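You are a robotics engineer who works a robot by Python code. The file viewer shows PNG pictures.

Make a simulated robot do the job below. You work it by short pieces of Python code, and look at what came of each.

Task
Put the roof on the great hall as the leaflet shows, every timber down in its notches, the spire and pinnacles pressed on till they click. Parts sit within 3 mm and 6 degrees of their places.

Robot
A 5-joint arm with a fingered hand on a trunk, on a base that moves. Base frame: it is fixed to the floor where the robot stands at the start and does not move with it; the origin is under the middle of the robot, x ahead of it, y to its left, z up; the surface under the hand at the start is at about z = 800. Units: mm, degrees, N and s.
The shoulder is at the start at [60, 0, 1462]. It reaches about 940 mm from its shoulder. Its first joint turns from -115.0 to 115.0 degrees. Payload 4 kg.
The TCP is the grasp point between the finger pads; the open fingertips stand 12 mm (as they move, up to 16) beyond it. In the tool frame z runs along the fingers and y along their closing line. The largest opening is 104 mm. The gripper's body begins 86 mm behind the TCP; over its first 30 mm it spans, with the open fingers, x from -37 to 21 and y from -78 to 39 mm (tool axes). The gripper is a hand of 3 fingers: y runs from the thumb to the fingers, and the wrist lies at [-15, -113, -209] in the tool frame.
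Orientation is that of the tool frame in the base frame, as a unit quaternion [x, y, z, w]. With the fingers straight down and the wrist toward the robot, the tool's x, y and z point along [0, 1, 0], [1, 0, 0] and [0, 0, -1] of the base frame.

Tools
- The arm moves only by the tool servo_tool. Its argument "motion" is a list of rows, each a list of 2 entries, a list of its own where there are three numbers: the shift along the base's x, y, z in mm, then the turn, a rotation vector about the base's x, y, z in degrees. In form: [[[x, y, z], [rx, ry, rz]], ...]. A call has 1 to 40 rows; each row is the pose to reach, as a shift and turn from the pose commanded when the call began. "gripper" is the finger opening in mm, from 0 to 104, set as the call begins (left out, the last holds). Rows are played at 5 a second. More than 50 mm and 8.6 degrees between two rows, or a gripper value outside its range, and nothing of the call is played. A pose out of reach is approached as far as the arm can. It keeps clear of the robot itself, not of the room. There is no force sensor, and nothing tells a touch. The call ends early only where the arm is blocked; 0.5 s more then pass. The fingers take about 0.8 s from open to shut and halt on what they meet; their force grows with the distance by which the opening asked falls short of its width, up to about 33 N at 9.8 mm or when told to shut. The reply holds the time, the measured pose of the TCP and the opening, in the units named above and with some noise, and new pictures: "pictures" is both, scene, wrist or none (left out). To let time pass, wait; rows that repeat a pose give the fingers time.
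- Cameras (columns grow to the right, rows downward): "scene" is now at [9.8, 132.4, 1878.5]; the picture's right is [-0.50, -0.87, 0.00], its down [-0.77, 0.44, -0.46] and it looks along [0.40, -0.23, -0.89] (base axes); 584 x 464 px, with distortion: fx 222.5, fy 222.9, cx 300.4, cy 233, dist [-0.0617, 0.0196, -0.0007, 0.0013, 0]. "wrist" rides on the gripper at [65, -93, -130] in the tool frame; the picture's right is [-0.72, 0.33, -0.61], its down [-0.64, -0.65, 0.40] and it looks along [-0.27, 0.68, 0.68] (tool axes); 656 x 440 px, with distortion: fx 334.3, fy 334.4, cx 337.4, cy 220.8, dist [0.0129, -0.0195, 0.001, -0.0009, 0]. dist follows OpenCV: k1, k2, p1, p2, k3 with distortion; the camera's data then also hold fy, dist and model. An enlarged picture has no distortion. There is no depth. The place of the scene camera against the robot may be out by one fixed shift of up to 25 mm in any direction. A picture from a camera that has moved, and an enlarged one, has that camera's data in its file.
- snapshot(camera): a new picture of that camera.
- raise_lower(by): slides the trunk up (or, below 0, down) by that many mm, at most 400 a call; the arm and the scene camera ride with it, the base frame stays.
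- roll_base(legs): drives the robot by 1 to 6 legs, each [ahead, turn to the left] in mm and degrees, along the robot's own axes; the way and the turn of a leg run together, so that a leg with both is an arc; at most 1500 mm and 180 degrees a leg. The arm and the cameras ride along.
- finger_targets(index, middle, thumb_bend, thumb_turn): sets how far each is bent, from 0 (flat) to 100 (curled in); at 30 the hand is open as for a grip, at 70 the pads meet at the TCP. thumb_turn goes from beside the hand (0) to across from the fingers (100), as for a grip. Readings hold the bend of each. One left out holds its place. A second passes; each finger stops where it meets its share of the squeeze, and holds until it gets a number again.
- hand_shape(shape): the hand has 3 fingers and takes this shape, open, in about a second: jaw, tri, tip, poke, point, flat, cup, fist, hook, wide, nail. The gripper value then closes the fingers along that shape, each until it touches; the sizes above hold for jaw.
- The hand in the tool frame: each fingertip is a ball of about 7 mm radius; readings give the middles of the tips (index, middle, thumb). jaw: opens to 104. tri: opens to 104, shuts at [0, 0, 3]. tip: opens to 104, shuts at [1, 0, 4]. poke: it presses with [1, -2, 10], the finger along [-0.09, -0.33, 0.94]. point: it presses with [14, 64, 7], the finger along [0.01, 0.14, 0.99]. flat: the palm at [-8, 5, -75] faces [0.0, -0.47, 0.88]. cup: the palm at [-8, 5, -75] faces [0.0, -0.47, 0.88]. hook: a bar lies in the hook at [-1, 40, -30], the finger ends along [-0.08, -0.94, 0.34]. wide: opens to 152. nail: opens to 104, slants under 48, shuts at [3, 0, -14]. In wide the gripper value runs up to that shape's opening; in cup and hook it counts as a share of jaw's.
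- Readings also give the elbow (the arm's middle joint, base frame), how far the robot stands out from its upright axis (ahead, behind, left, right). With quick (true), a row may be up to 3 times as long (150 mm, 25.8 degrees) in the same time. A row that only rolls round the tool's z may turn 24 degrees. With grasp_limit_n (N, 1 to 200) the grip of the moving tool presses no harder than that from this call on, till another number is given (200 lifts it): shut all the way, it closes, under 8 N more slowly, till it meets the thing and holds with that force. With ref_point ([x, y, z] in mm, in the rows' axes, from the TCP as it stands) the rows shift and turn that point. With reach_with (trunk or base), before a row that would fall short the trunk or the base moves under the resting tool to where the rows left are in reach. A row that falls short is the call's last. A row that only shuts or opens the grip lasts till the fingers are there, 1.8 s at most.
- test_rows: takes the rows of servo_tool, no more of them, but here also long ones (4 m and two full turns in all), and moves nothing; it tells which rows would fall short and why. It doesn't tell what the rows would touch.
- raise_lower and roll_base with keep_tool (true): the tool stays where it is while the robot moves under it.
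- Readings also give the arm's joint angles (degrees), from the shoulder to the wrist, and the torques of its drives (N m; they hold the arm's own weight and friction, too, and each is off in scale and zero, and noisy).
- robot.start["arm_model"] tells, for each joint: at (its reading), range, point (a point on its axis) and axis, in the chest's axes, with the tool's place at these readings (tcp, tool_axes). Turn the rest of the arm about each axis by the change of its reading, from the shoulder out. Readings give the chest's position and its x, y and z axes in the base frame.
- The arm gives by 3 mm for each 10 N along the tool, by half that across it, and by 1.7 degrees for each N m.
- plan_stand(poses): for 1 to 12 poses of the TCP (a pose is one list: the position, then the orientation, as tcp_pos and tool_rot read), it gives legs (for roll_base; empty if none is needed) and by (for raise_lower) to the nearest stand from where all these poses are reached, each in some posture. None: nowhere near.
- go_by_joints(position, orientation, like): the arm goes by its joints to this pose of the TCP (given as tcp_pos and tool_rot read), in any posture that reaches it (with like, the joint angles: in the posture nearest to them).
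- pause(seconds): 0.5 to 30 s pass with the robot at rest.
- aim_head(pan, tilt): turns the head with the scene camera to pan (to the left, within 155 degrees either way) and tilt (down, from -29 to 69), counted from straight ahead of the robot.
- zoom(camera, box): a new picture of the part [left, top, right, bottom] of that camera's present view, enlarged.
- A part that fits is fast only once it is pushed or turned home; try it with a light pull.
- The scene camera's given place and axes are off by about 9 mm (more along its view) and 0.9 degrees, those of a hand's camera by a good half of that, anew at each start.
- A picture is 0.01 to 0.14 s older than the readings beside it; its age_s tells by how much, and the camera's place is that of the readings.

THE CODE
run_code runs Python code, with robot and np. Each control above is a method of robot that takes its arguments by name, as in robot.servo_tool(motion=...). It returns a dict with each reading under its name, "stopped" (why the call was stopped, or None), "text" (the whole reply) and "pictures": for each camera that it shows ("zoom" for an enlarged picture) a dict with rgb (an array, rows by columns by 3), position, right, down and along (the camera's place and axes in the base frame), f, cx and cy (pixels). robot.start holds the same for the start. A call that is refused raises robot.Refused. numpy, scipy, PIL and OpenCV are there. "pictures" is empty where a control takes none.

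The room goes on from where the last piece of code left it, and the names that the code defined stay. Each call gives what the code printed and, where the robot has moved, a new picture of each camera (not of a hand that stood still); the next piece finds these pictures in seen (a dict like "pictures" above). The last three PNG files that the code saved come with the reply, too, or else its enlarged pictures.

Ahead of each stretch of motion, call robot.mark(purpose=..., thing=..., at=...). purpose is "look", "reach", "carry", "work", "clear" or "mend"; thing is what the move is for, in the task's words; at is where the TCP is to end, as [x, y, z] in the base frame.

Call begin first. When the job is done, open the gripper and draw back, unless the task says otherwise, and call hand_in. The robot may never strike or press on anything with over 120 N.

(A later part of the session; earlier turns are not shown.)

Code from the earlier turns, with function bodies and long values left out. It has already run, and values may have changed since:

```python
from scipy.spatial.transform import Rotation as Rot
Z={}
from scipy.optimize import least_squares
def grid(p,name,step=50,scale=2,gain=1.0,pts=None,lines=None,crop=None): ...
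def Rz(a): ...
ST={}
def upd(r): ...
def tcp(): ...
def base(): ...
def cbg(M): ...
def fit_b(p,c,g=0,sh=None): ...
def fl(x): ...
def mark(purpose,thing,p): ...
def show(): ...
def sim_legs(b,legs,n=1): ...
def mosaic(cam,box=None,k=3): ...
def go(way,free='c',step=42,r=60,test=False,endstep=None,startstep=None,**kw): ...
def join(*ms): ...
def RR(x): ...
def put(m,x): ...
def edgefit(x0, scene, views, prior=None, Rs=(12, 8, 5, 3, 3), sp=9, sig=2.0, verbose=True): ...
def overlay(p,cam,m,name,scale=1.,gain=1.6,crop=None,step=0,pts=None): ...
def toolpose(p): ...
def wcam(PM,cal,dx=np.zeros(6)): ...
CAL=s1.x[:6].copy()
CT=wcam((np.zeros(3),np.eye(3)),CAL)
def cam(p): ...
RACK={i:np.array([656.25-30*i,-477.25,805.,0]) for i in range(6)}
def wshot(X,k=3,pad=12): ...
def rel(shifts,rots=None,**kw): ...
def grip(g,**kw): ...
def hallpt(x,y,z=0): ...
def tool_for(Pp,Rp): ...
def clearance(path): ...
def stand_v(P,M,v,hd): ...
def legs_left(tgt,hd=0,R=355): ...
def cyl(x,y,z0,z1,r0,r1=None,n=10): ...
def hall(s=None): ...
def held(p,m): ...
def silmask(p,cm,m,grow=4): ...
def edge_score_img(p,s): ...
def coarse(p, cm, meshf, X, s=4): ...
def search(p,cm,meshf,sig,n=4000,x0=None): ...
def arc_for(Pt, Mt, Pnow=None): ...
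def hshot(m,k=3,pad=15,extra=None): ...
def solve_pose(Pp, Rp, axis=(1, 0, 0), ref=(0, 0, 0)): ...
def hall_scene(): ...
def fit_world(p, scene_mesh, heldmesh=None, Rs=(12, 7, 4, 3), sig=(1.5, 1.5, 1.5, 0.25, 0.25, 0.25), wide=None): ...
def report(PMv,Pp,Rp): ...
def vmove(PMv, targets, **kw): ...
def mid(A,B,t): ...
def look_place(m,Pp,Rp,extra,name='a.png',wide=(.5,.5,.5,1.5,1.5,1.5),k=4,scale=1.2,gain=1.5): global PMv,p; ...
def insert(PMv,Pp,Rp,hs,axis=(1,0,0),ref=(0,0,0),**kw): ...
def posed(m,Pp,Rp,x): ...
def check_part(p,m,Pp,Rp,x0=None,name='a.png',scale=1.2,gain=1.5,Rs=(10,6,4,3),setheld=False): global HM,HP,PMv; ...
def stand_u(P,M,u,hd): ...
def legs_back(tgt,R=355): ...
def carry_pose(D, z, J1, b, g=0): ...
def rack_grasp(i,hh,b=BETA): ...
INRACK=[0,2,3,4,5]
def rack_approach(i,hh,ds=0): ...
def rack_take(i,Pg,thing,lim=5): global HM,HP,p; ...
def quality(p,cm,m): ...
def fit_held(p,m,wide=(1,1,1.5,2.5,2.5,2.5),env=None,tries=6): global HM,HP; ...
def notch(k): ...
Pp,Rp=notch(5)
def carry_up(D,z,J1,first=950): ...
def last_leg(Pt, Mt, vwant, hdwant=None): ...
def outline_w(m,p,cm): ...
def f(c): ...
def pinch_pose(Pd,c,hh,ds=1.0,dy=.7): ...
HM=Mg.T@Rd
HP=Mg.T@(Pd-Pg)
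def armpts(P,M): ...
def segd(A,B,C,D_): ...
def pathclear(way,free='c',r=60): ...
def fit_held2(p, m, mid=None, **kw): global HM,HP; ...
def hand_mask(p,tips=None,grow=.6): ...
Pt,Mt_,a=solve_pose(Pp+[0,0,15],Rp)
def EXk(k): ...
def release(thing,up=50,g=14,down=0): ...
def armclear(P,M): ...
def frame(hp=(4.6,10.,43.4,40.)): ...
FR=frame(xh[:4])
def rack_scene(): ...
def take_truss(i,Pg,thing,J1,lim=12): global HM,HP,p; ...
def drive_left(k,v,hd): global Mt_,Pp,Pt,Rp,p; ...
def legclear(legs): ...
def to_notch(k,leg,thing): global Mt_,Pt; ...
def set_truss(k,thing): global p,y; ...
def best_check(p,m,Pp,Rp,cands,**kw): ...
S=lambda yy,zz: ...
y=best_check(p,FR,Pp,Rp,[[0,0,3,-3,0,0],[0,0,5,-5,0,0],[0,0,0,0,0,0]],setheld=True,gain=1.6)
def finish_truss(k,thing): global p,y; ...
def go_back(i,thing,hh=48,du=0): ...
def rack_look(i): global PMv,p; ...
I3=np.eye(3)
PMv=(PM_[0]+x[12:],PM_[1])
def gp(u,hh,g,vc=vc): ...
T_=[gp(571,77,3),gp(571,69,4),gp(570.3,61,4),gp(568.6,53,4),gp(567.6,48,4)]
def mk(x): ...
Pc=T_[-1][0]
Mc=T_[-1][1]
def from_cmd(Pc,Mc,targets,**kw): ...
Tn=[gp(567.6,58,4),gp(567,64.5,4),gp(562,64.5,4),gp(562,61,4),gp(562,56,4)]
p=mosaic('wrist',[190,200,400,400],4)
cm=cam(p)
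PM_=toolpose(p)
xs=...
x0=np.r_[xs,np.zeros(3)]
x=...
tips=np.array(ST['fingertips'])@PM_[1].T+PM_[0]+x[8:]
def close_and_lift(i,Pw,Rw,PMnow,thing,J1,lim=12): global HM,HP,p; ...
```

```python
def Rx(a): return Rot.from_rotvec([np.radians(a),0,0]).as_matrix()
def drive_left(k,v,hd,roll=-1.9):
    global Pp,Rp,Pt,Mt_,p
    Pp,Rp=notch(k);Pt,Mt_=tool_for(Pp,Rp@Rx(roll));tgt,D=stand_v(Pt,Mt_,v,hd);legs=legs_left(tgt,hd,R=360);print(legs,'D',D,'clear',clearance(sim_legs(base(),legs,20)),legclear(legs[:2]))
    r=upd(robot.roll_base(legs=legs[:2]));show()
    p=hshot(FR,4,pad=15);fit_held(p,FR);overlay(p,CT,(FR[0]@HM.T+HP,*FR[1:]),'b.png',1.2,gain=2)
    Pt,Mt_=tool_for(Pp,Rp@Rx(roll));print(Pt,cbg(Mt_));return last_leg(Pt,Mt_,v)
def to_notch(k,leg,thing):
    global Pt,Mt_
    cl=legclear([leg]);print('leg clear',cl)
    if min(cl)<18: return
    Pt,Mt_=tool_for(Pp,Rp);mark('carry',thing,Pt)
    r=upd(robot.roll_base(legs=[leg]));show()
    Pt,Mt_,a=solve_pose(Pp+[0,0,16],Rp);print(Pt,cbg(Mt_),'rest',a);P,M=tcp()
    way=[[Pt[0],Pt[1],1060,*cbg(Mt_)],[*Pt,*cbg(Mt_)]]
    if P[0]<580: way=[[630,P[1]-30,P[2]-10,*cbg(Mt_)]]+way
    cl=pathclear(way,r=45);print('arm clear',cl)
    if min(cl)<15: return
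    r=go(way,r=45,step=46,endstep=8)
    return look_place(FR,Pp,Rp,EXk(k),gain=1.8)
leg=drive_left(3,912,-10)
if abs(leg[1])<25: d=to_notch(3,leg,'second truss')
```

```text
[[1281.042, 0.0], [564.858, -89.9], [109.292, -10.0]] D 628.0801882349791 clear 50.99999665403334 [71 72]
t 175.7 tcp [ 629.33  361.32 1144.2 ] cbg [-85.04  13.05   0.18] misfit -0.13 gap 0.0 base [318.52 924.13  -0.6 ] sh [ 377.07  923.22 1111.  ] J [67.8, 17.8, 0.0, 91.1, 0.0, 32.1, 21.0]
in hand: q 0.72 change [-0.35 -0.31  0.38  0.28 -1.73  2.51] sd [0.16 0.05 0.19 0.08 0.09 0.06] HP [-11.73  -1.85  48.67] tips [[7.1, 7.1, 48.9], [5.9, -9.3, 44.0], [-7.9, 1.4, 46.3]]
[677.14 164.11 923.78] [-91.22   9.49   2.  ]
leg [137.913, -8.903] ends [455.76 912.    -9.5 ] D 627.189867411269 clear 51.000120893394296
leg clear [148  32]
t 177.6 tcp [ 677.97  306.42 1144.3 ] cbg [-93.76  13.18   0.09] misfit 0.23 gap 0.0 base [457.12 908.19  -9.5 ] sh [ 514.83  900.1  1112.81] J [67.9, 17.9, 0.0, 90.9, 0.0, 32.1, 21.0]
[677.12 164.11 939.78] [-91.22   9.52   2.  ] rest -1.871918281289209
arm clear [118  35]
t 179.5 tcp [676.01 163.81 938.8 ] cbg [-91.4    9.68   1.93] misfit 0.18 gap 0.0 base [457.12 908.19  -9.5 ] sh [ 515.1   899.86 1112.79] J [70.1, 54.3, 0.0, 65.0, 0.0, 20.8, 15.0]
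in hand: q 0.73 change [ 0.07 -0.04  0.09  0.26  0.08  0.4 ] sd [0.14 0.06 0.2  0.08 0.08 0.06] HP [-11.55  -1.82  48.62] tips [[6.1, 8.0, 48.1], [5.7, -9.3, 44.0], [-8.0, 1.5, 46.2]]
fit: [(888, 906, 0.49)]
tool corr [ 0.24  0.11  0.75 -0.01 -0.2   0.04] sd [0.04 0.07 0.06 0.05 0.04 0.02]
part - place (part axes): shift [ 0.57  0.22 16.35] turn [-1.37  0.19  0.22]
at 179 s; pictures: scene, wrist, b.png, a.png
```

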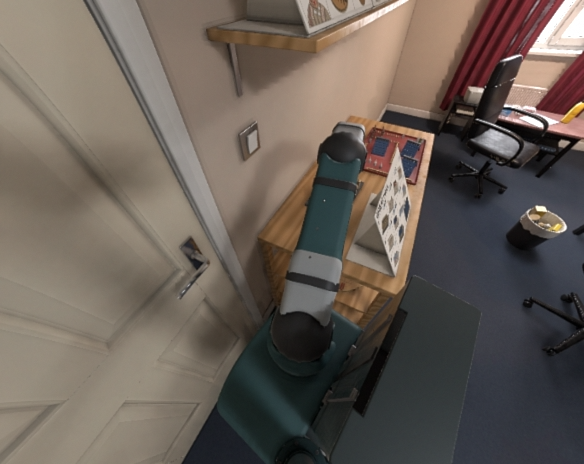

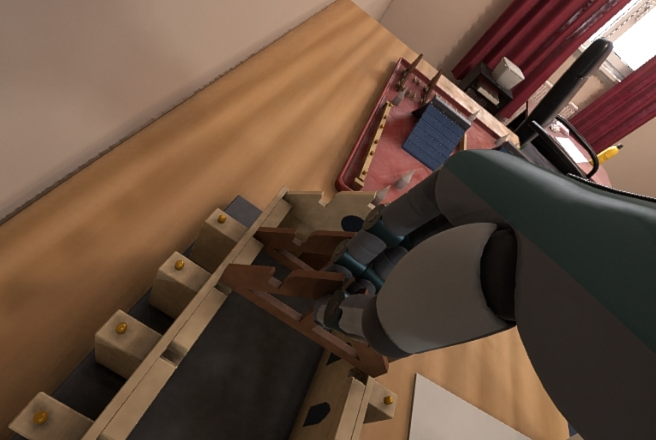

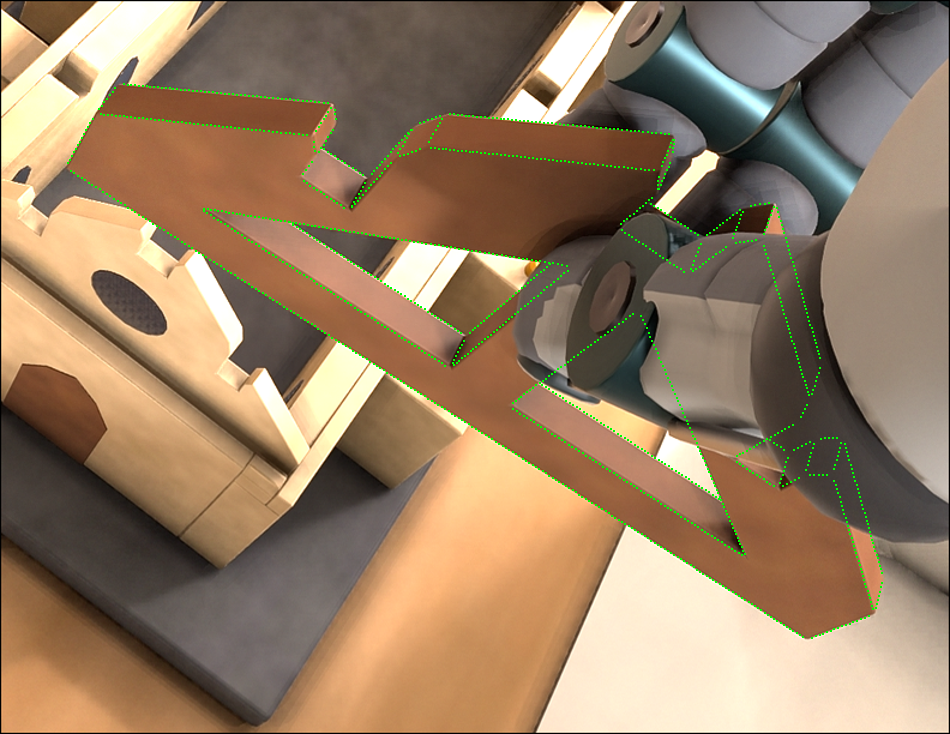

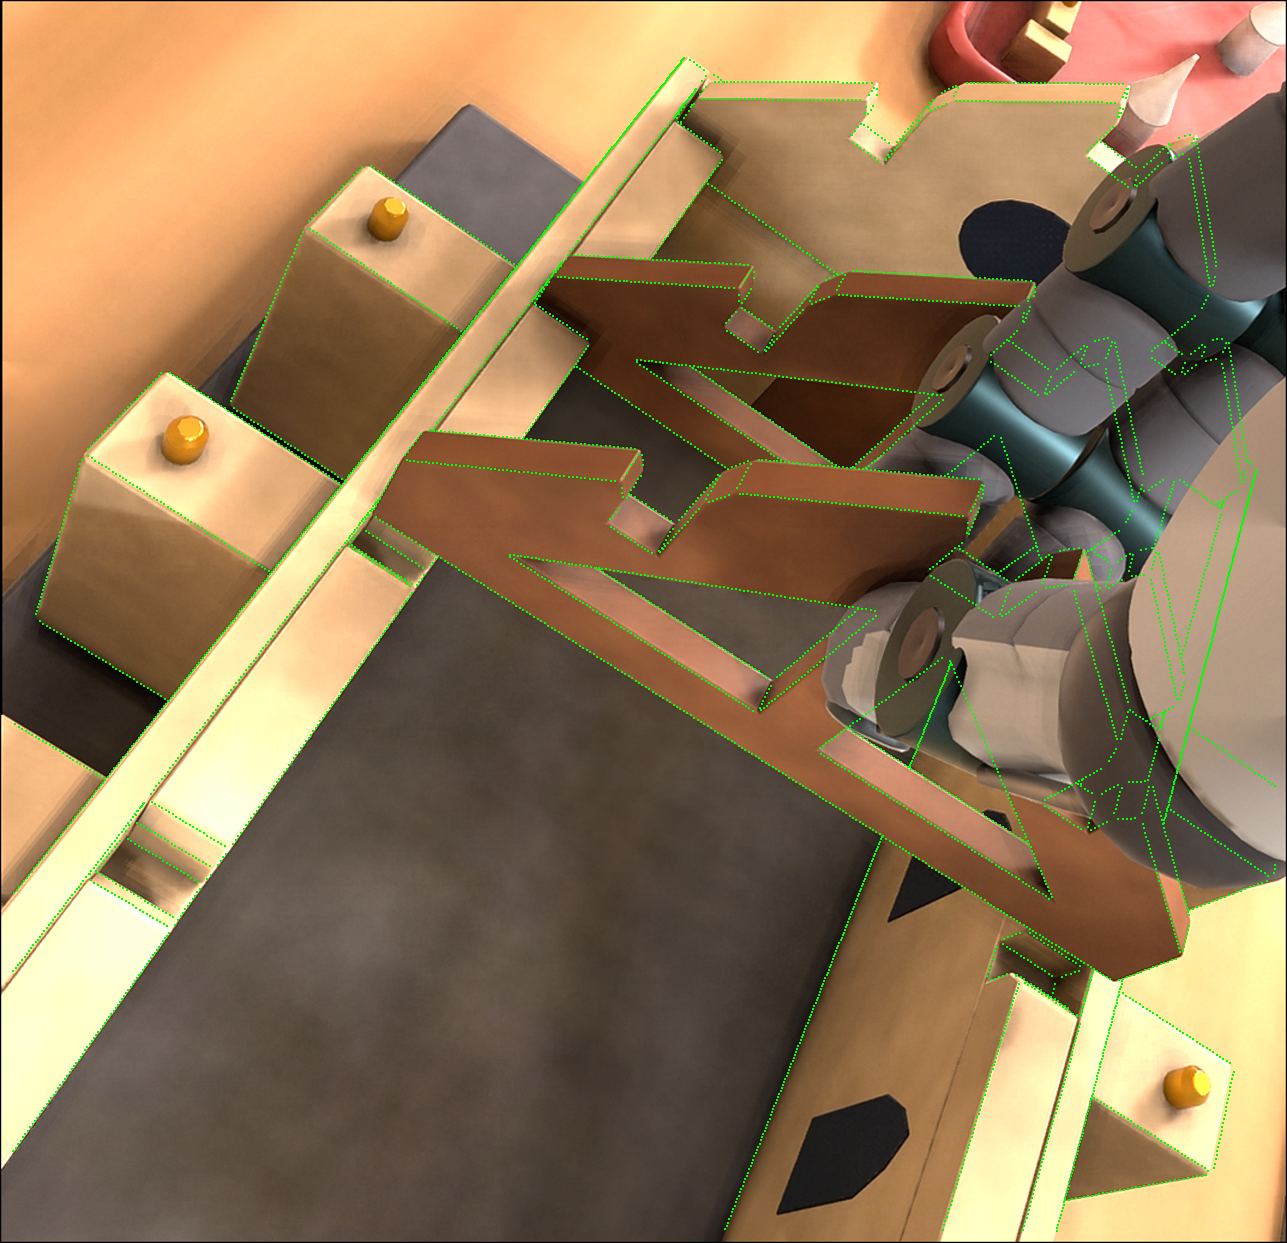

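```python
def set_truss(k,thing):
    global p,y
    Pt,Mt_,a=solve_pose(Pp,Rp);de=56*abs(np.sin(np.radians(a)));s=-np.sign(a);print('rest %.2f'%a)
    if de>.9: path=[(-1.1*s,13.5),(-1.1*s,10.8),(-.9*s,10.3-de),(.9*s,10.3-de),(1.1*s,10.2-de),(.8*s,5),(.5*s,de+.2)]
    else: path=[(0,13.5),(0,12),(0,10.5),(0,6),(0,2.5),(0,de+.2)]
    r=vmove(PMv,[(Pt+Rp@[0,yy,zz],Mt_) for yy,zz in path])
    p=hshot(FR,4,pad=12,extra=EXk(k));y=best_check(p,FR,Pp,Rp,[[0,0,de+.2,a,0,0],[0,-3,5,-5,0,0],[0,3,5,5,0,0]],setheld=True,gain=1.6)
    top=y[2]+56*abs(np.sin(np.radians(y[3])))
    if abs(y[0])<1 and abs(y[1])<1.1 and top<7 and abs(y[4])<2.5: return finish_truss(k,thing)
def release(thing,up=50,g=10,down=0):
    mark('clear',thing,tcp()[0]+[0,0,up])
    return rel([[0,0,-down],[0,0,-down],[0,0,4],[0,0,up*.4],[0,0,up*.8],[0,0,up]],gripper=g)
ok=set_truss(3,'second truss')
```

```text
rest -1.30
t 181.1 tcp [676.23 164.5  925.9 ] cbg [-91.4    9.58   2.06] misfit -0.09 gap 0.0 base [457.12 908.19  -9.5 ] sh [ 514.6   900.12 1112.92] J [70.1, 55.3, 0.0, 65.5, 0.0, 19.2, 15.1]
q 0.77
fit: [(940, 957, 0.5)]
fit: [(412, 421, 0.33)]
tool corr [ 0.37 -0.83  0.35 -0.01 -0.19  0.02] | part - place: shift [0.24 0.18 1.91] turn [-2.1   0.37 -0.01] sd [0.11 0.07 0.21 0.09 0.08 0.07]
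t 183.3 tcp [676.71 165.77 979.5 ] cbg [-91.4    9.58   2.06] misfit -0.12 gap 9.9 base [457.12 908.19  -9.5 ] sh [ 514.92  900.11 1112.8 ] J [70.1, 50.9, 0.0, 64.4, 0.0, 24.7, 15.1]
fit: [(906, 917, 0.42)]
fit: [(466, 473, 0.39)]
tool corr [ 0.03 -0.64 -2.69 -0.07 -0.17  0.08] | part - place: shift [ 0.33  0.42 -0.12] turn [ 0.03 -0.03  0.02] sd [0.12 0.11 0.29 0.12 0.09 0.08]
placed
at 183 s; pictures: scene, wrist, a.png
```

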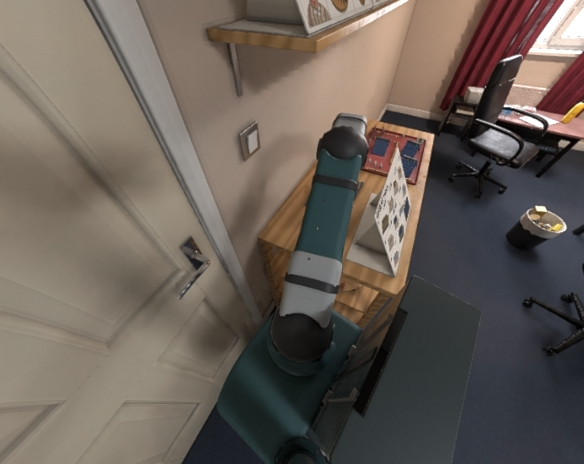

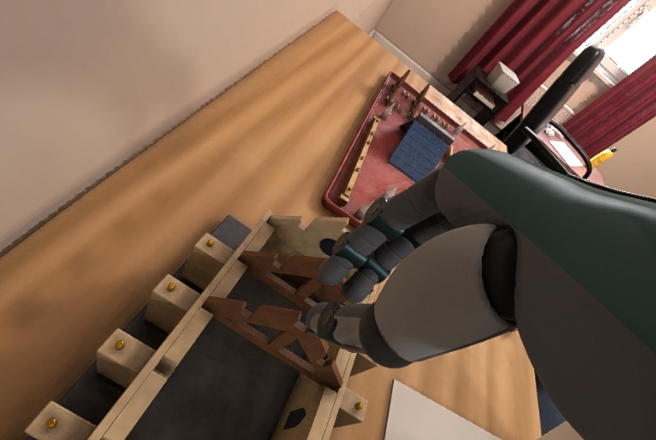

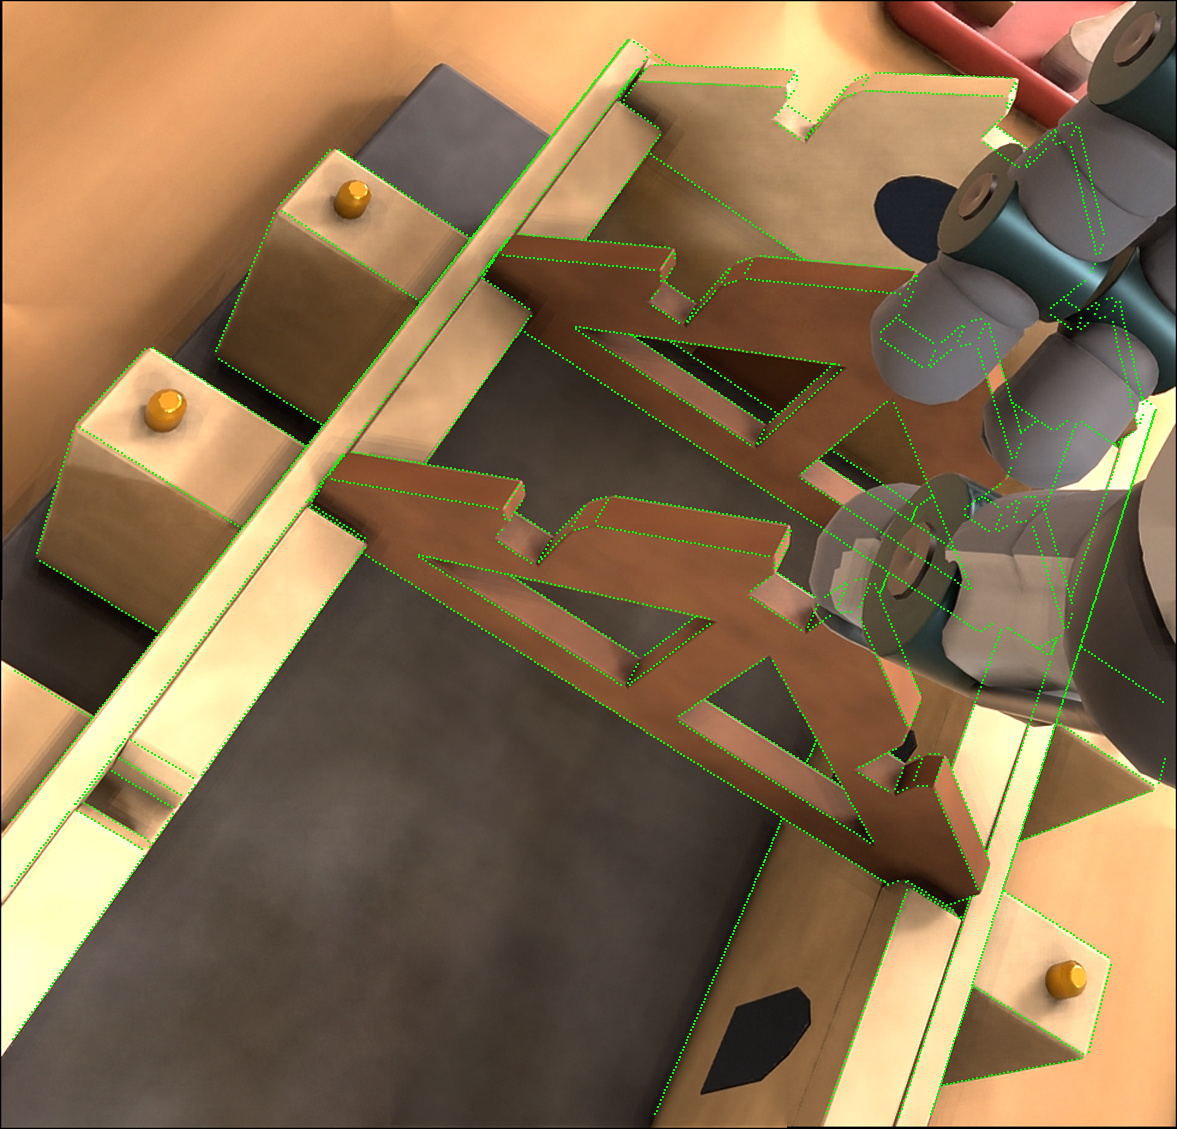

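```python
LEAN={2:[0,-1.5,6.3,.3],0:[0,7,6,0]}
def rack_fit(k=4):
    global p,PMv
    X=np.concatenate([put(FR,RACK[i])[0] for i in INRACK]);p=wshot(X,k,pad=25);cm=cam(p);PM_=toolpose(p);xs=[]
    mesh=lambda i,x:posed(FR,RACK[i][:3],I3,np.r_[x[0],x[1],abs(x[2])*.04,0,x[2],x[3]])
    for i in INRACK: xs+=list(search(p,cm,lambda x:mesh(i,x),[.7,2.5,3,.5],2500,x0=LEAN[i])[0])
    n=4*len(INRACK);x0=np.r_[xs,np.zeros(3)];sc=lambda x:join(*[mesh(i,x[4*j:4*j+4]) for j,i in enumerate(INRACK)])
    x,sd=edgefit(x0,sc,[(p,lambda x:wcam(PM_,CAL,np.r_[x[n:],0,0,0]))],prior=lambda x:np.r_[x[n:]/.6,x[0:n:4]/.4,(x-x0)[:n]/5],Rs=(12,7,4,3))
    for j,i in enumerate(INRACK): LEAN[i]=x[4*j:4*j+4]
    PMv=(PM_[0]+x[n:],PM_[1]);print({i:LEAN[i] for i in INRACK},x[n:]);overlay(p,wcam(PMv,CAL),sc(x),'a.png',1.2,gain=2.2)
def rack_approach(i,hh):
    rack_fit();L=LEAN[i];P=RACK[i][:3]+[L[0]+62*np.sin(np.radians(L[2])),L[1]+1.2,85];b=fit_b(P,0,1)
    r=go([[P[0],P[1],950,0,b,1],[*P,0,b,1]],free='b',r=55,step=46,endstep=10);rack_fit();return True
res=go_back(2,'third truss')
```

```text
[[-144.784, 9.5], [-557.633, 90.0], [-1297.921, 0.0]] clear 47.19098980275817
[ 614.7   240.14 1112.  ] arm clear [113  68]
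t 184.7 tcp [ 613.41  239.85 1112.  ] cbg [-98.52  11.51   0.02] misfit 0.01 gap 11.7 base [457.12 908.19  -9.5 ] sh [ 514.89  900.22 1112.81] J [74.3, 28.4, 0.0, 80.3, 0.0, 32.7, 18.7]
leg clear [86 69]
STOPPED stopped in leg 3: the robot was blocked (the scanner: something stands in the base's way); the commanded pose is now the measured one t: 200.0
tcp_pos: [495.9, -513.3, 1112.6]
tool_rot: [0.781, 0.617, 0.079, -0.062]
finger_gap: 11.7
shape: jaw
bend: [66.0, 66.0, 66.0, 100.0]
fingertips: [[6.2, 13.6, 4.4], [-11.0, 13.3, 3.7], [0.2, -14.3, 2.7]]
joint angles: [74.3, 28.6, 0.0, 80.1, 0.0, 32.9, 18.7]
joint torques: [1.18, -14.42, -0.01, -7.92, -0.05, -0.47, -0.2]
elbow: [27.3, -546.6, 1393.7]
trunk travel left (down, up): [-625.0, 365.0]
robot x, y, heading: [-187.9, -612.1, 75.5]
stands out: [315.0, 286.0, 326.0, 689.0]
chest position: [-184.1, -613.6, 1113.1]
chest axes: [[0.2469, 0.969, 0.0], [-0.969, 0.2469, 0.0001], [0.000
t 200.0 tcp [ 615.04 -362.11 1112.6 ] cbg [ 2.11 11.52  0.04] misfit 0.03 gap 11.7 base [ -17.49 -640.05   91.  ] sh [ -14.69 -580.5  1113.1 ] J [74.3, 28.6, 0.0, 80.1, 0.0, 32.9, 18.7]
at 200 s; pictures: scene, wrist
```

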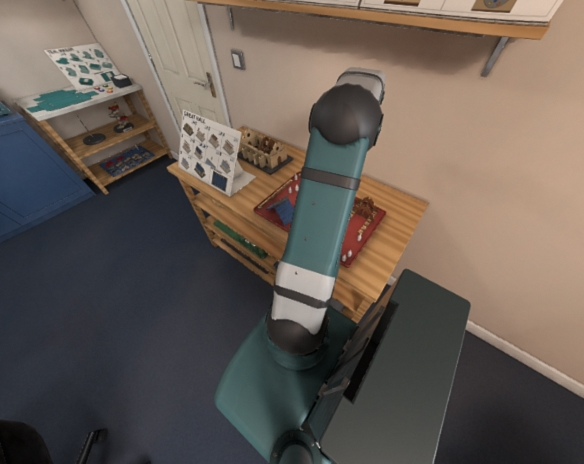

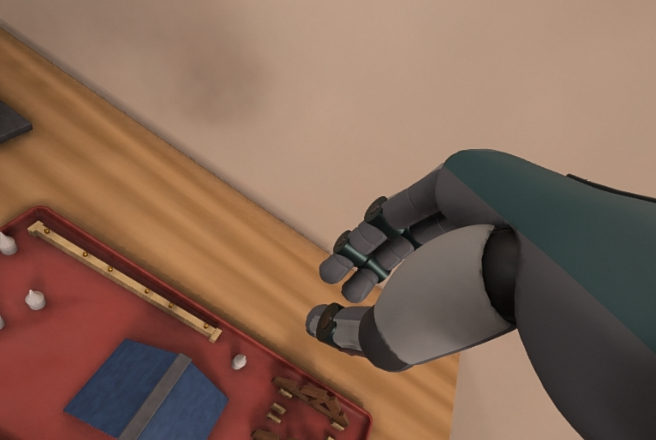

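```python
Z['w8']=mosaic('wrist',[0,190,380,440],3)
legs=[[0,-14],[-92,10]];print(sim_legs(base(),legs),legclear(legs))
r=upd(robot.roll_base(legs=legs));show()
if not r['stopped']: res=rack_approach(2,48)
```

```text
[[ -17.49 -640.05   91.  ]
 [ -17.49 -640.05   77.  ]
 [ -30.28 -731.04   87.  ]] [451 114]
STOPPED stopped in leg 1: the robot was blocked (the scanner: something stands in the base's way); the commanded pose is now the measured one t: 202.5
tcp_pos: [499.3, -536.2, 1113.0]
tool_rot: [0.791, 0.603, 0.08, -0.061]
finger_gap: 11.7
shape: jaw
bend: [66.0, 66.0, 66.0, 100.0]
fingertips: [[6.2, 13.6, 4.4], [-11.0, 13.3, 3.7], [0.2, -14.3, 2.7]]
joint angles: [74.3, 28.6, 0.0, 80.1, 0.0, 32.9, 18.7]
joint torques: [1.24, -14.44, -0.18, -7.77, -0.03, -0.49, -0.19]
elbow: [30.4, -556.3, 1391.3]
trunk travel left (down, up): [-625.0, 365.0]
robot x, y, heading: [-184.0, -609.0, 73.8]
stands out: [315.0, 286.0, 326.0, 689.0]
chest position: [-185.0, -612.4, 1111.8]
chest axes: [[0.2819, 0.9594, 0.0], [-0.9594, 0.2819, 0.0001], [0.0
t 202.5 tcp [ 624.43 -383.27 1113.  ] cbg [ 0.14 11.55 -0.  ] misfit 0.15 gap 11.7 base [ -14.56 -636.02   89.3 ] sh [ -13.7  -579.58 1111.8 ] J [74.3, 28.6, 0.0, 80.1, 0.0, 32.9, 18.7]
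at 202 s; pictures: scene, wrist, 433_zoom.png, 434_zoom.png, 435_zoom.png
```

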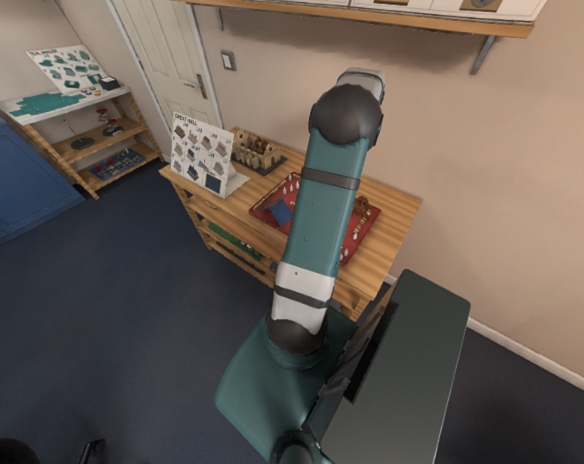

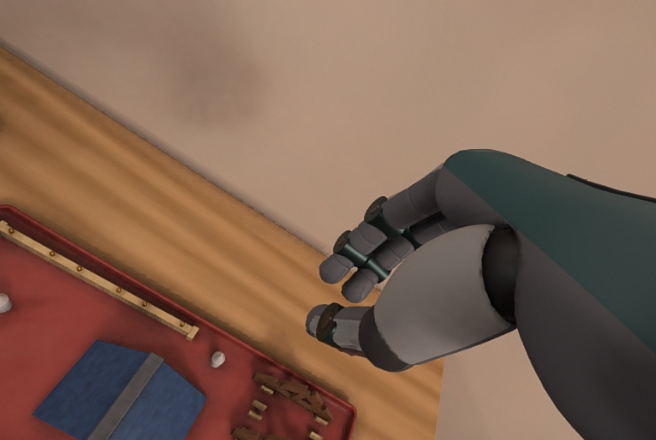

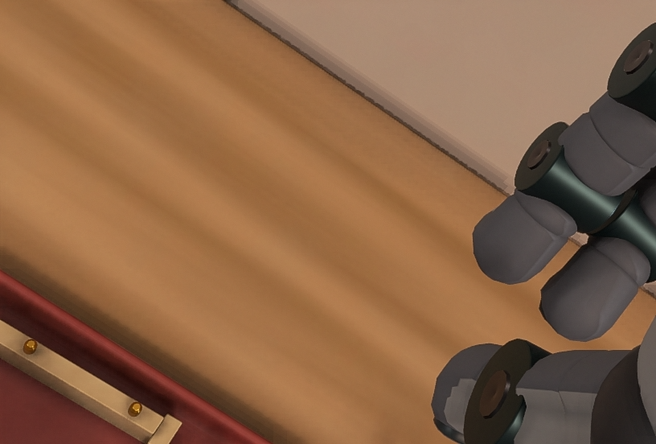

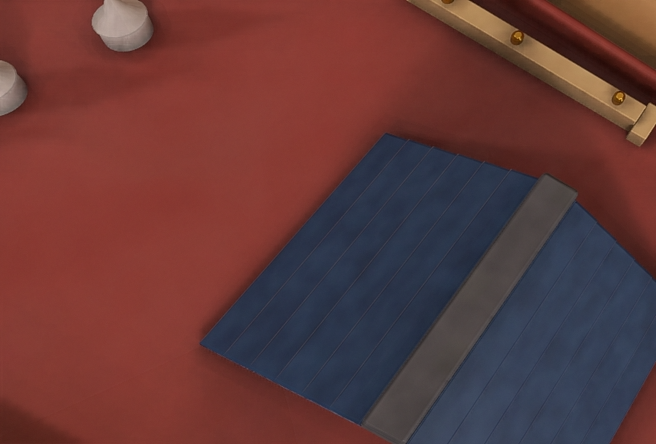

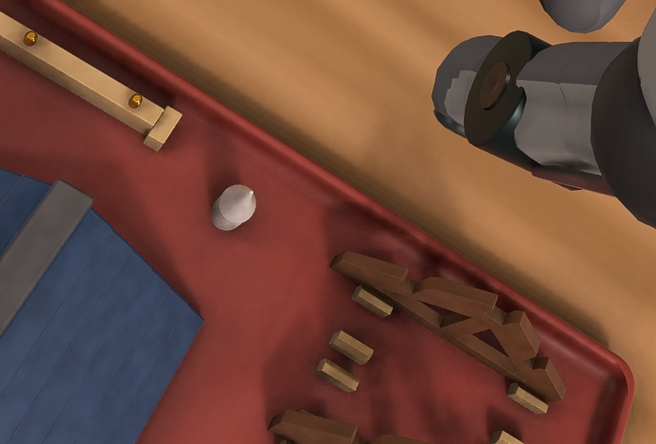

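```python
r=upd(robot.roll_base(legs=[[-88,0]]));show()
if not r['stopped']: res=rack_approach(2,48)
```

```text
t 204.2 tcp [ 624.02 -471.59 1111.9 ] cbg [ 0.14 11.55 -0.  ] misfit 0.15 gap 11.7 base [ -19.63 -729.27   89.1 ] sh [ -14.06 -667.87 1111.92] J [74.3, 28.6, 0.0, 80.1, 0.0, 32.9, 18.6]
fit: [(427, 430, 0.3)]
{0: array([0.34, 4.89, 0.06, 0.12]), 2: array([-0.16, -2.65,  8.09,  0.07])} [-0.38 -0.    0.02]
t 205.9 tcp [ 605.01 -477.49  890.4 ] cbg [-0.27 11.59  0.86] misfit -0.51 gap 11.5 base [ -19.63 -729.27   89.1 ] sh [ -13.99 -667.33 1111.9 ] J [74.4, 43.2, 0.0, 95.9, 0.0, 1.5, 18.7]
fit: [(677, 712, 0.22)]
{0: array([ 0.29,  5.88, -0.05,  0.15]), 2: array([-0.25, -1.57,  8.03,  0.08])} [-0.08  0.    0.08]
at 206 s; pictures: scene, wrist, a.png
```

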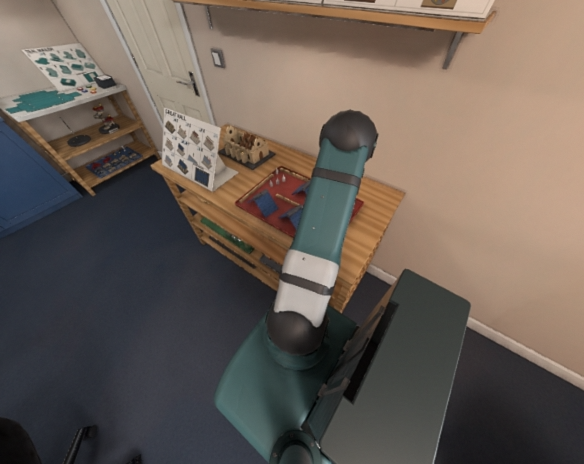

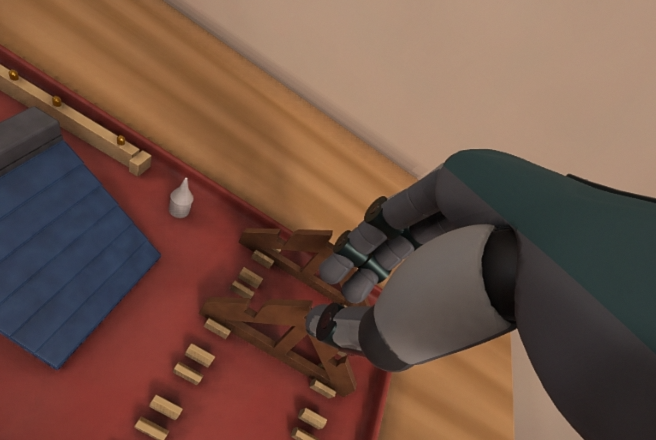

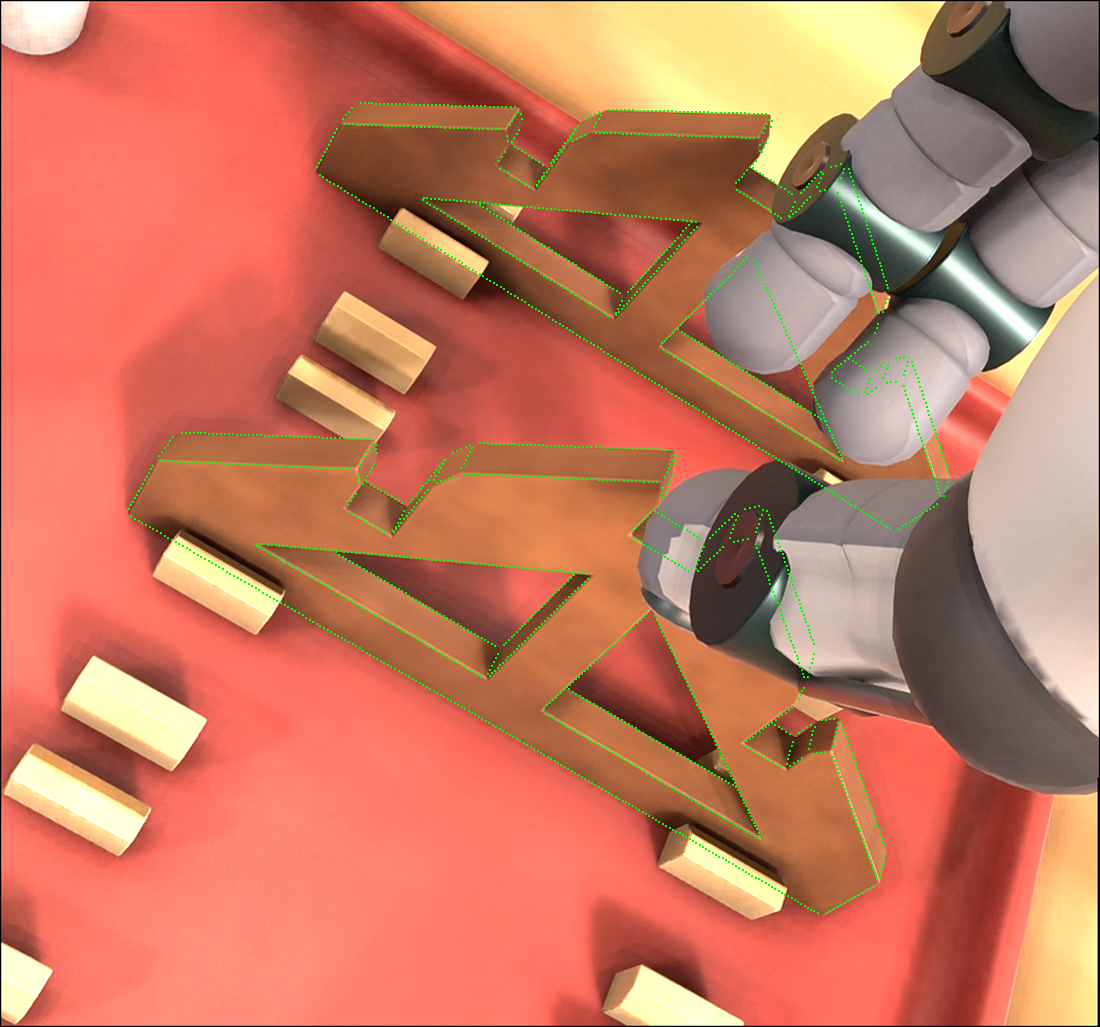

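```python
def take_leaning(i,thing,J1):
    L=LEAN[i];u0=RACK[i][0]+L[0];vc=RACK[i][1]+L[1];sl=np.sin(np.radians(L[2]))
    T_=[gp(u0+63*sl,73,1,vc),gp(u0+58*sl,62,1,vc),gp(u0+32*sl,53,1,vc),gp(u0+8*sl,48,1,vc)]
    r=vmove(PMv,T_);print(T_[-1][0],ST['joint torques'])
    if tcp()[0][2]-T_[-1][0][2]>3: return
    return close_and_lift(i,np.array([u0,vc,805.]),I3,T_[-1],thing,J1)
q=take_leaning(2,'third truss',70)
```

```text
t 207.0 tcp [ 596.17 -478.17  854.2 ] cbg [-0.11 11.75  0.85] misfit -0.23 gap 11.5 base [ -19.63 -729.27   89.1 ] sh [ -14.1  -667.36 1111.9 ] J [74.3, 46.5, 0.0, 97.1, 0.0, -3.0, 18.8]
[ 597.12 -477.62  855.8 ] [1.28, -16.08, -0.19, -5.51, -0.04, -0.52, -0.2]
t 208.3 tcp [ 596.26 -478.15  854.5 ] cbg [-0.12 11.84  0.92] misfit -0.13 gap 2.5 base [ -19.63 -729.27   89.1 ] sh [ -14.09 -667.36 1111.9 ] J [74.3, 46.5, 0.0, 97.1, 0.0, -3.0, 18.8]
[[5.7, 8.2, 4.0], [-11.3, 8.1, 3.1], [0.2, -7.6, 3.2]] [70.0, 69.0, 71.0, 100.0]
in hand: q 0.68 change [2.24 0.34 0.83 0.36 2.75 0.12] sd [0.16 0.07 0.23 0.09 0.09 0.08] HP [-10.81  -2.04  48.66] tips [[7.2, 7.2, 47.6], [7.2, -9.6, 45.1], [-8.6, 1.7, 46.3]]
t 210.4 tcp [ 559.13 -441.54 1146.8 ] cbg [ 4.21 11.78  0.31] misfit 0.20 gap 2.0 base [ -19.63 -729.27   89.1 ] sh [ -14.19 -667.39 1111.9 ] J [70.1, 18.3, 0.0, 89.9, 0.0, 33.1, 18.8]
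in hand: q 0.76 change [-0.18  0.17  0.2   0.48  0.2   1.04] sd [0.16 0.06 0.21 0.09 0.08 0.06] HP [-10.19  -2.35  48.57] tips [[7.4, 6.9, 47.4], [7.9, -8.7, 45.1], [-8.4, 1.7, 46.0]]
tool angles for an upright part [-1.11 11.03  3.95]
at 210 s; pictures: scene, wrist, a.png
```

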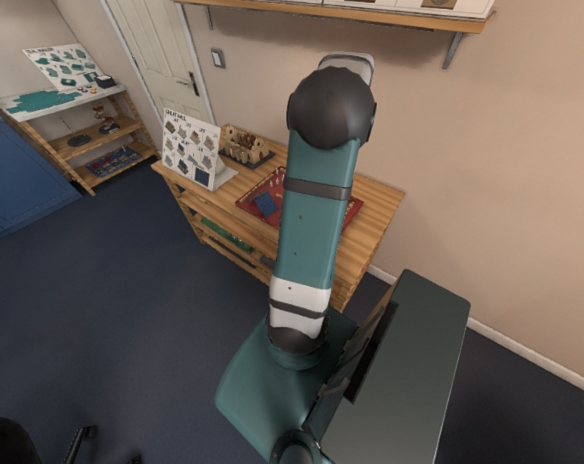

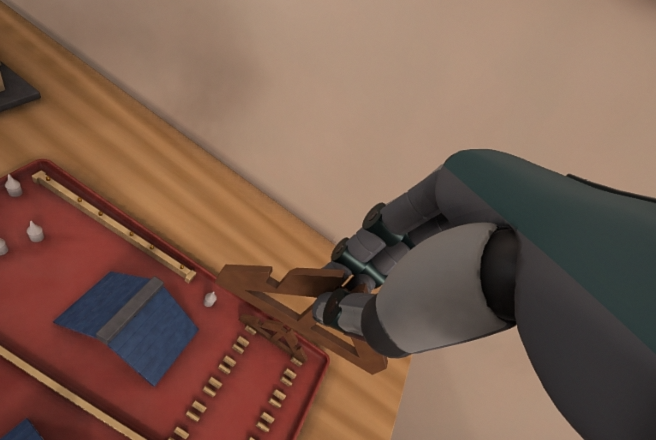

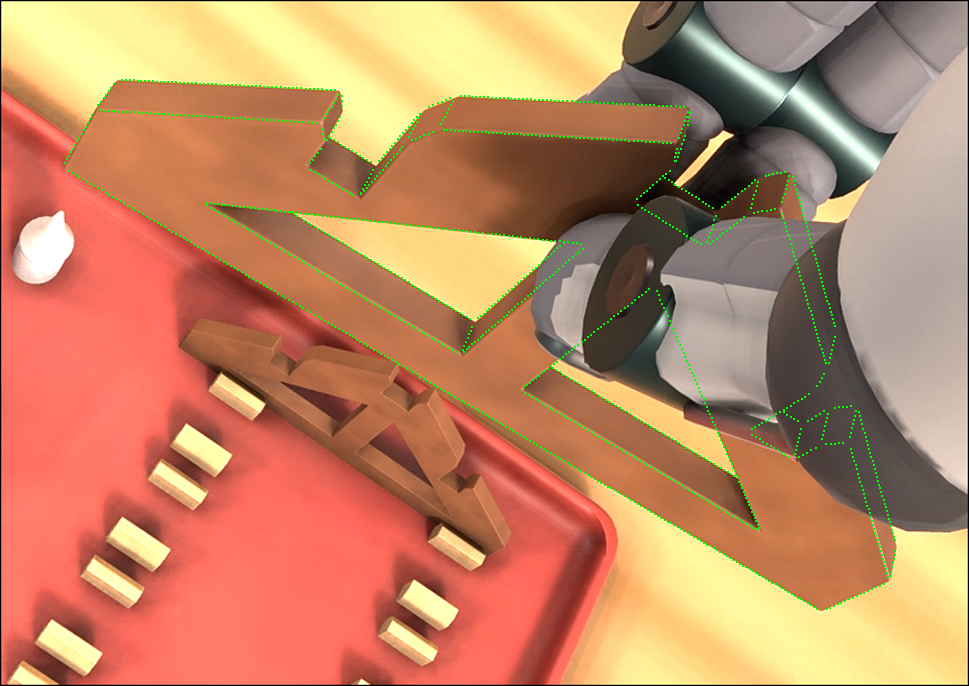

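```python
def legs_out(uwant=-58,R=362):
    b=base()
    pre=[[50,8]] if b[0]>-35 else []
    def L(x): return pre+[[x[0]*.45,x[1]],[x[0]*.55,x[2]],[x[3],-x[4]]]
    def f(x):
        S=sim_legs(b,L(x));return np.r_[S[-3,0]-uwant,S[-2,0]-uwant,S[-1,2]*20,S[-1,1]-926,x[3]/np.radians(x[4])-R]
    x=least_squares(f,[1290,0,0,560,90]).x;return [fl(l) for l in L(x)]
def drive_left(k,v,roll):
    global Pp,Rp,Pt,Mt_,p
    Pp,Rp=notch(k);legs=legs_out();print(legs,sim_legs(base(),legs),legclear(legs))
    r=upd(robot.roll_base(legs=legs));show()
    if r['stopped']: return None
    p=hshot(FR,4,pad=15);fit_held(p,FR)
    Pt,Mt_=tool_for(Pp,Rp@Rx(roll));print(Pt,cbg(Mt_));return last_leg(Pt,Mt_,v)
print(legs_out(),sim_legs(base(),legs_out()))
```

```text
[[50.0, 8.0], [560.753, -6.901], [685.364, -0.398], [567.37, -89.801]] [[ -19.63 -729.27   89.1 ]
 [ -22.33 -679.38   97.1 ]
 [ -58.   -120.1    90.2 ]
 [ -58.    565.26   89.8 ]
 [ 304.    926.      0.  ]]
at 210 s; pictures: none, as the robot has not moved
```

```python
leg=drive_left(2,918,1.9)
if leg and abs(leg[1])<25: d=to_notch(2,leg,'third truss')
```

```text
[[50.0, 8.0], [560.753, -6.901], [685.364, -0.398], [567.37, -89.801]] [[ -19.63 -729.27   89.1 ]
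 [ -22.33 -679.38   97.1 ]
 [ -58.   -120.1    90.2 ]
 [ -58.    565.26   89.8 ]
 [ 304.    926.      0.  ]] [72 77]
t 221.8 tcp [ 606.09  354.57 1146.1 ] cbg [-84.68  11.78   0.33] misfit -0.09 gap 2.0 base [309.47 921.21   0.3 ] sh [ 366.64  923.28 1112.3 ] J [70.1, 18.3, 0.0, 89.9, 0.0, 33.0, 18.8]
in hand: q 0.73 change [-0.39  0.15  0.11 -0.96 -0.99 -0.77] sd [0.16 0.07 0.2  0.08 0.09 0.06] HP [-10.8   -1.94  48.32] tips [[6.6, 6.8, 48.9], [6.6, -8.9, 45.2], [-8.0, 1.5, 46.1]]
[674.54 209.91 923.34] [-93.06  13.88   2.93]
leg [107.493, -4.02] ends [416.9  918.    -3.72] D 593.951809068006 clear 57.00007833017082
leg clear [130  41]
t 223.5 tcp [ 672.75  331.23 1146.6 ] cbg [-88.62  11.72   0.28] misfit -0.06 gap 2.0 base [414.27 914.88  -3.5 ] sh [ 474.    914.77 1111.51] J [70.1, 18.3, 0.0, 89.9, 0.0, 33.0, 18.8]
[674.4  209.91 939.34] [-93.06  14.05   2.93] rest 2.067770627040855
arm clear [106  49]
t 225.5 tcp [673.65 210.48 937.7 ] cbg [-93.17  13.97   2.84] misfit -0.14 gap 1.9 base [414.27 914.88  -3.5 ] sh [ 474.12  914.7  1111.5 ] J [72.7, 49.8, 0.0, 74.9, 0.0, 13.4, 21.2]
in hand: q 0.72 change [ 0.08  0.24  0.05  0.16 -0.45  1.09] sd [0.16 0.06 0.22 0.09 0.08 0.06] HP [-10.42  -1.47  48.37] tips [[6.4, 7.8, 47.7], [7.8, -10.0, 45.4], [-8.1, 1.4, 46.1]]
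fit: [(1029, 1038, 0.45)]
tool corr [ 1.16 -0.91  0.62  0.03 -0.18  0.14] sd [0.04 0.06 0.06 0.04 0.03 0.02]
part - place (part axes): shift [ 1.28  1.73 15.03] turn [ 2.32 -0.3   1.15]
at 226 s; pictures: scene, wrist, a.png
```

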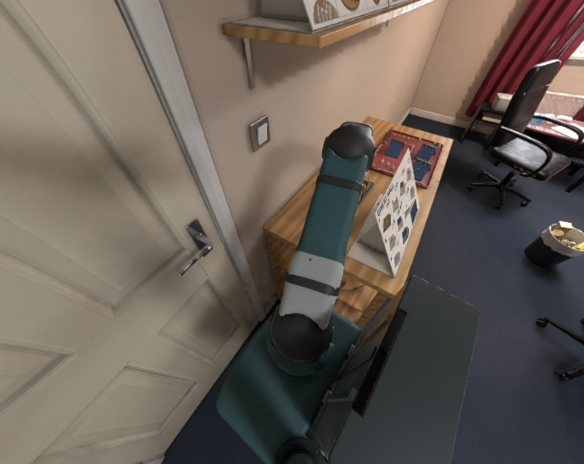

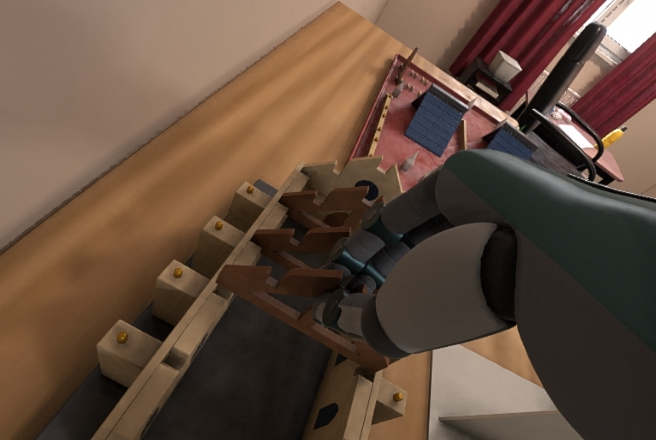

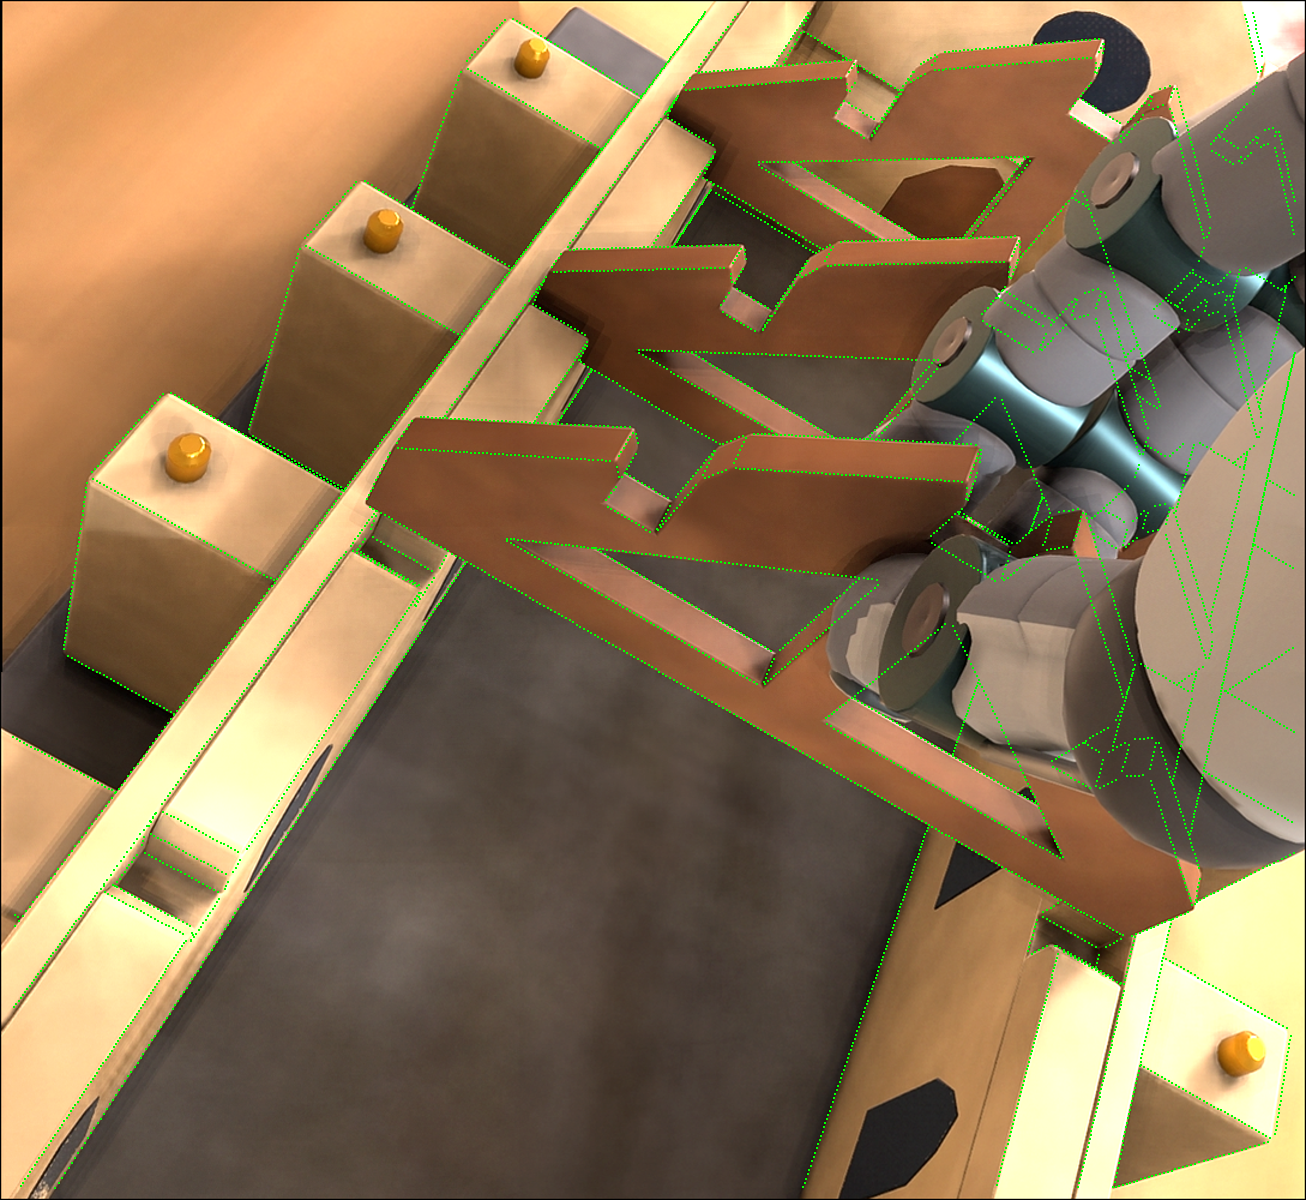

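```python
def set_truss(k,thing):
    global p,y
    Pt,Mt_,a=solve_pose(Pp,Rp);yw=np.clip((abs(a)-2.2)*1.3,0,.45)*np.sign(a)
    Pt,Mt_,a=solve_pose(Pp,Rp@Rz(yw));de=56*abs(np.sin(np.radians(a)));s=-np.sign(a);print('rest %.2f yaw %.2f'%(a,yw))
    if de>.9: path=[(-1.1*s,12.2+de),(-1.1*s,10.8),(-.9*s,10.4-de),(.9*s,10.4-de),(1.1*s,10.2-de),(.8*s,(10.2)/2),(.5*s,de-.1)]
    else: path=[(0,13.5),(0,12),(0,10.5),(0,6),(0,2.5),(0,de+.2)]
    r=vmove(PMv,[(Pt+Rp@[0,yy,zz],Mt_) for yy,zz in path])
    p=hshot(FR,4,pad=12,extra=EXk(k));y=best_check(p,FR,Pp,Rp,[[0,0,de+.2,a,0,0],[0,-3,5,-5,0,0],[0,3,5,5,0,0]],setheld=True,gain=1.6)
    top=y[2]+56*abs(np.sin(np.radians(y[3])))
    if abs(y[0])<1 and abs(y[1])<1.1 and top<7.2 and abs(y[4])<2.5: return finish_truss(k,thing)
ok=set_truss(2,'third truss')
```

```text
rest 2.58 yaw 0.45
t 227.2 tcp [672.88 211.41 926.7 ] cbg [-93.75  14.43   2.58] misfit -0.02 gap 1.9 base [414.27 914.88  -3.5 ] sh [ 474.31  914.76 1111.49] J [72.9, 50.6, 0.0, 75.5, 0.0, 12.2, 21.8]
q 0.77
fit: [(1091, 1100, 0.45)]
fit: [(421, 433, 0.35)]
tool corr [-0.16 -1.02  0.76 -0.06 -0.18  0.05] | part - place: shift [-0.23 -0.13  3.96] turn [ 3.28 -0.37  0.12] sd [0.12 0.06 0.24 0.1  0.09 0.07]
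t 229.4 tcp [671.99 211.99 981.8 ] cbg [-93.75  14.43   2.58] misfit 0.04 gap 10.4 base [414.27 914.88  -3.5 ] sh [ 474.16  914.92 1111.51] J [72.9, 45.6, 0.0, 74.9, 0.0, 17.8, 21.7]
fit: [(1022, 1038, 0.36)]
fit: [(457, 461, 0.41)]
tool corr [ 0.04  0.24 -1.86 -0.13 -0.16  0.01] | part - place: shift [ 0.08 -0.41 -0.24] turn [-0.02 -0.05  0.01] sd [0.13 0.09 0.31 0.12 0.09 0.08]
placed
at 229 s; pictures: scene, wrist, a.png
```

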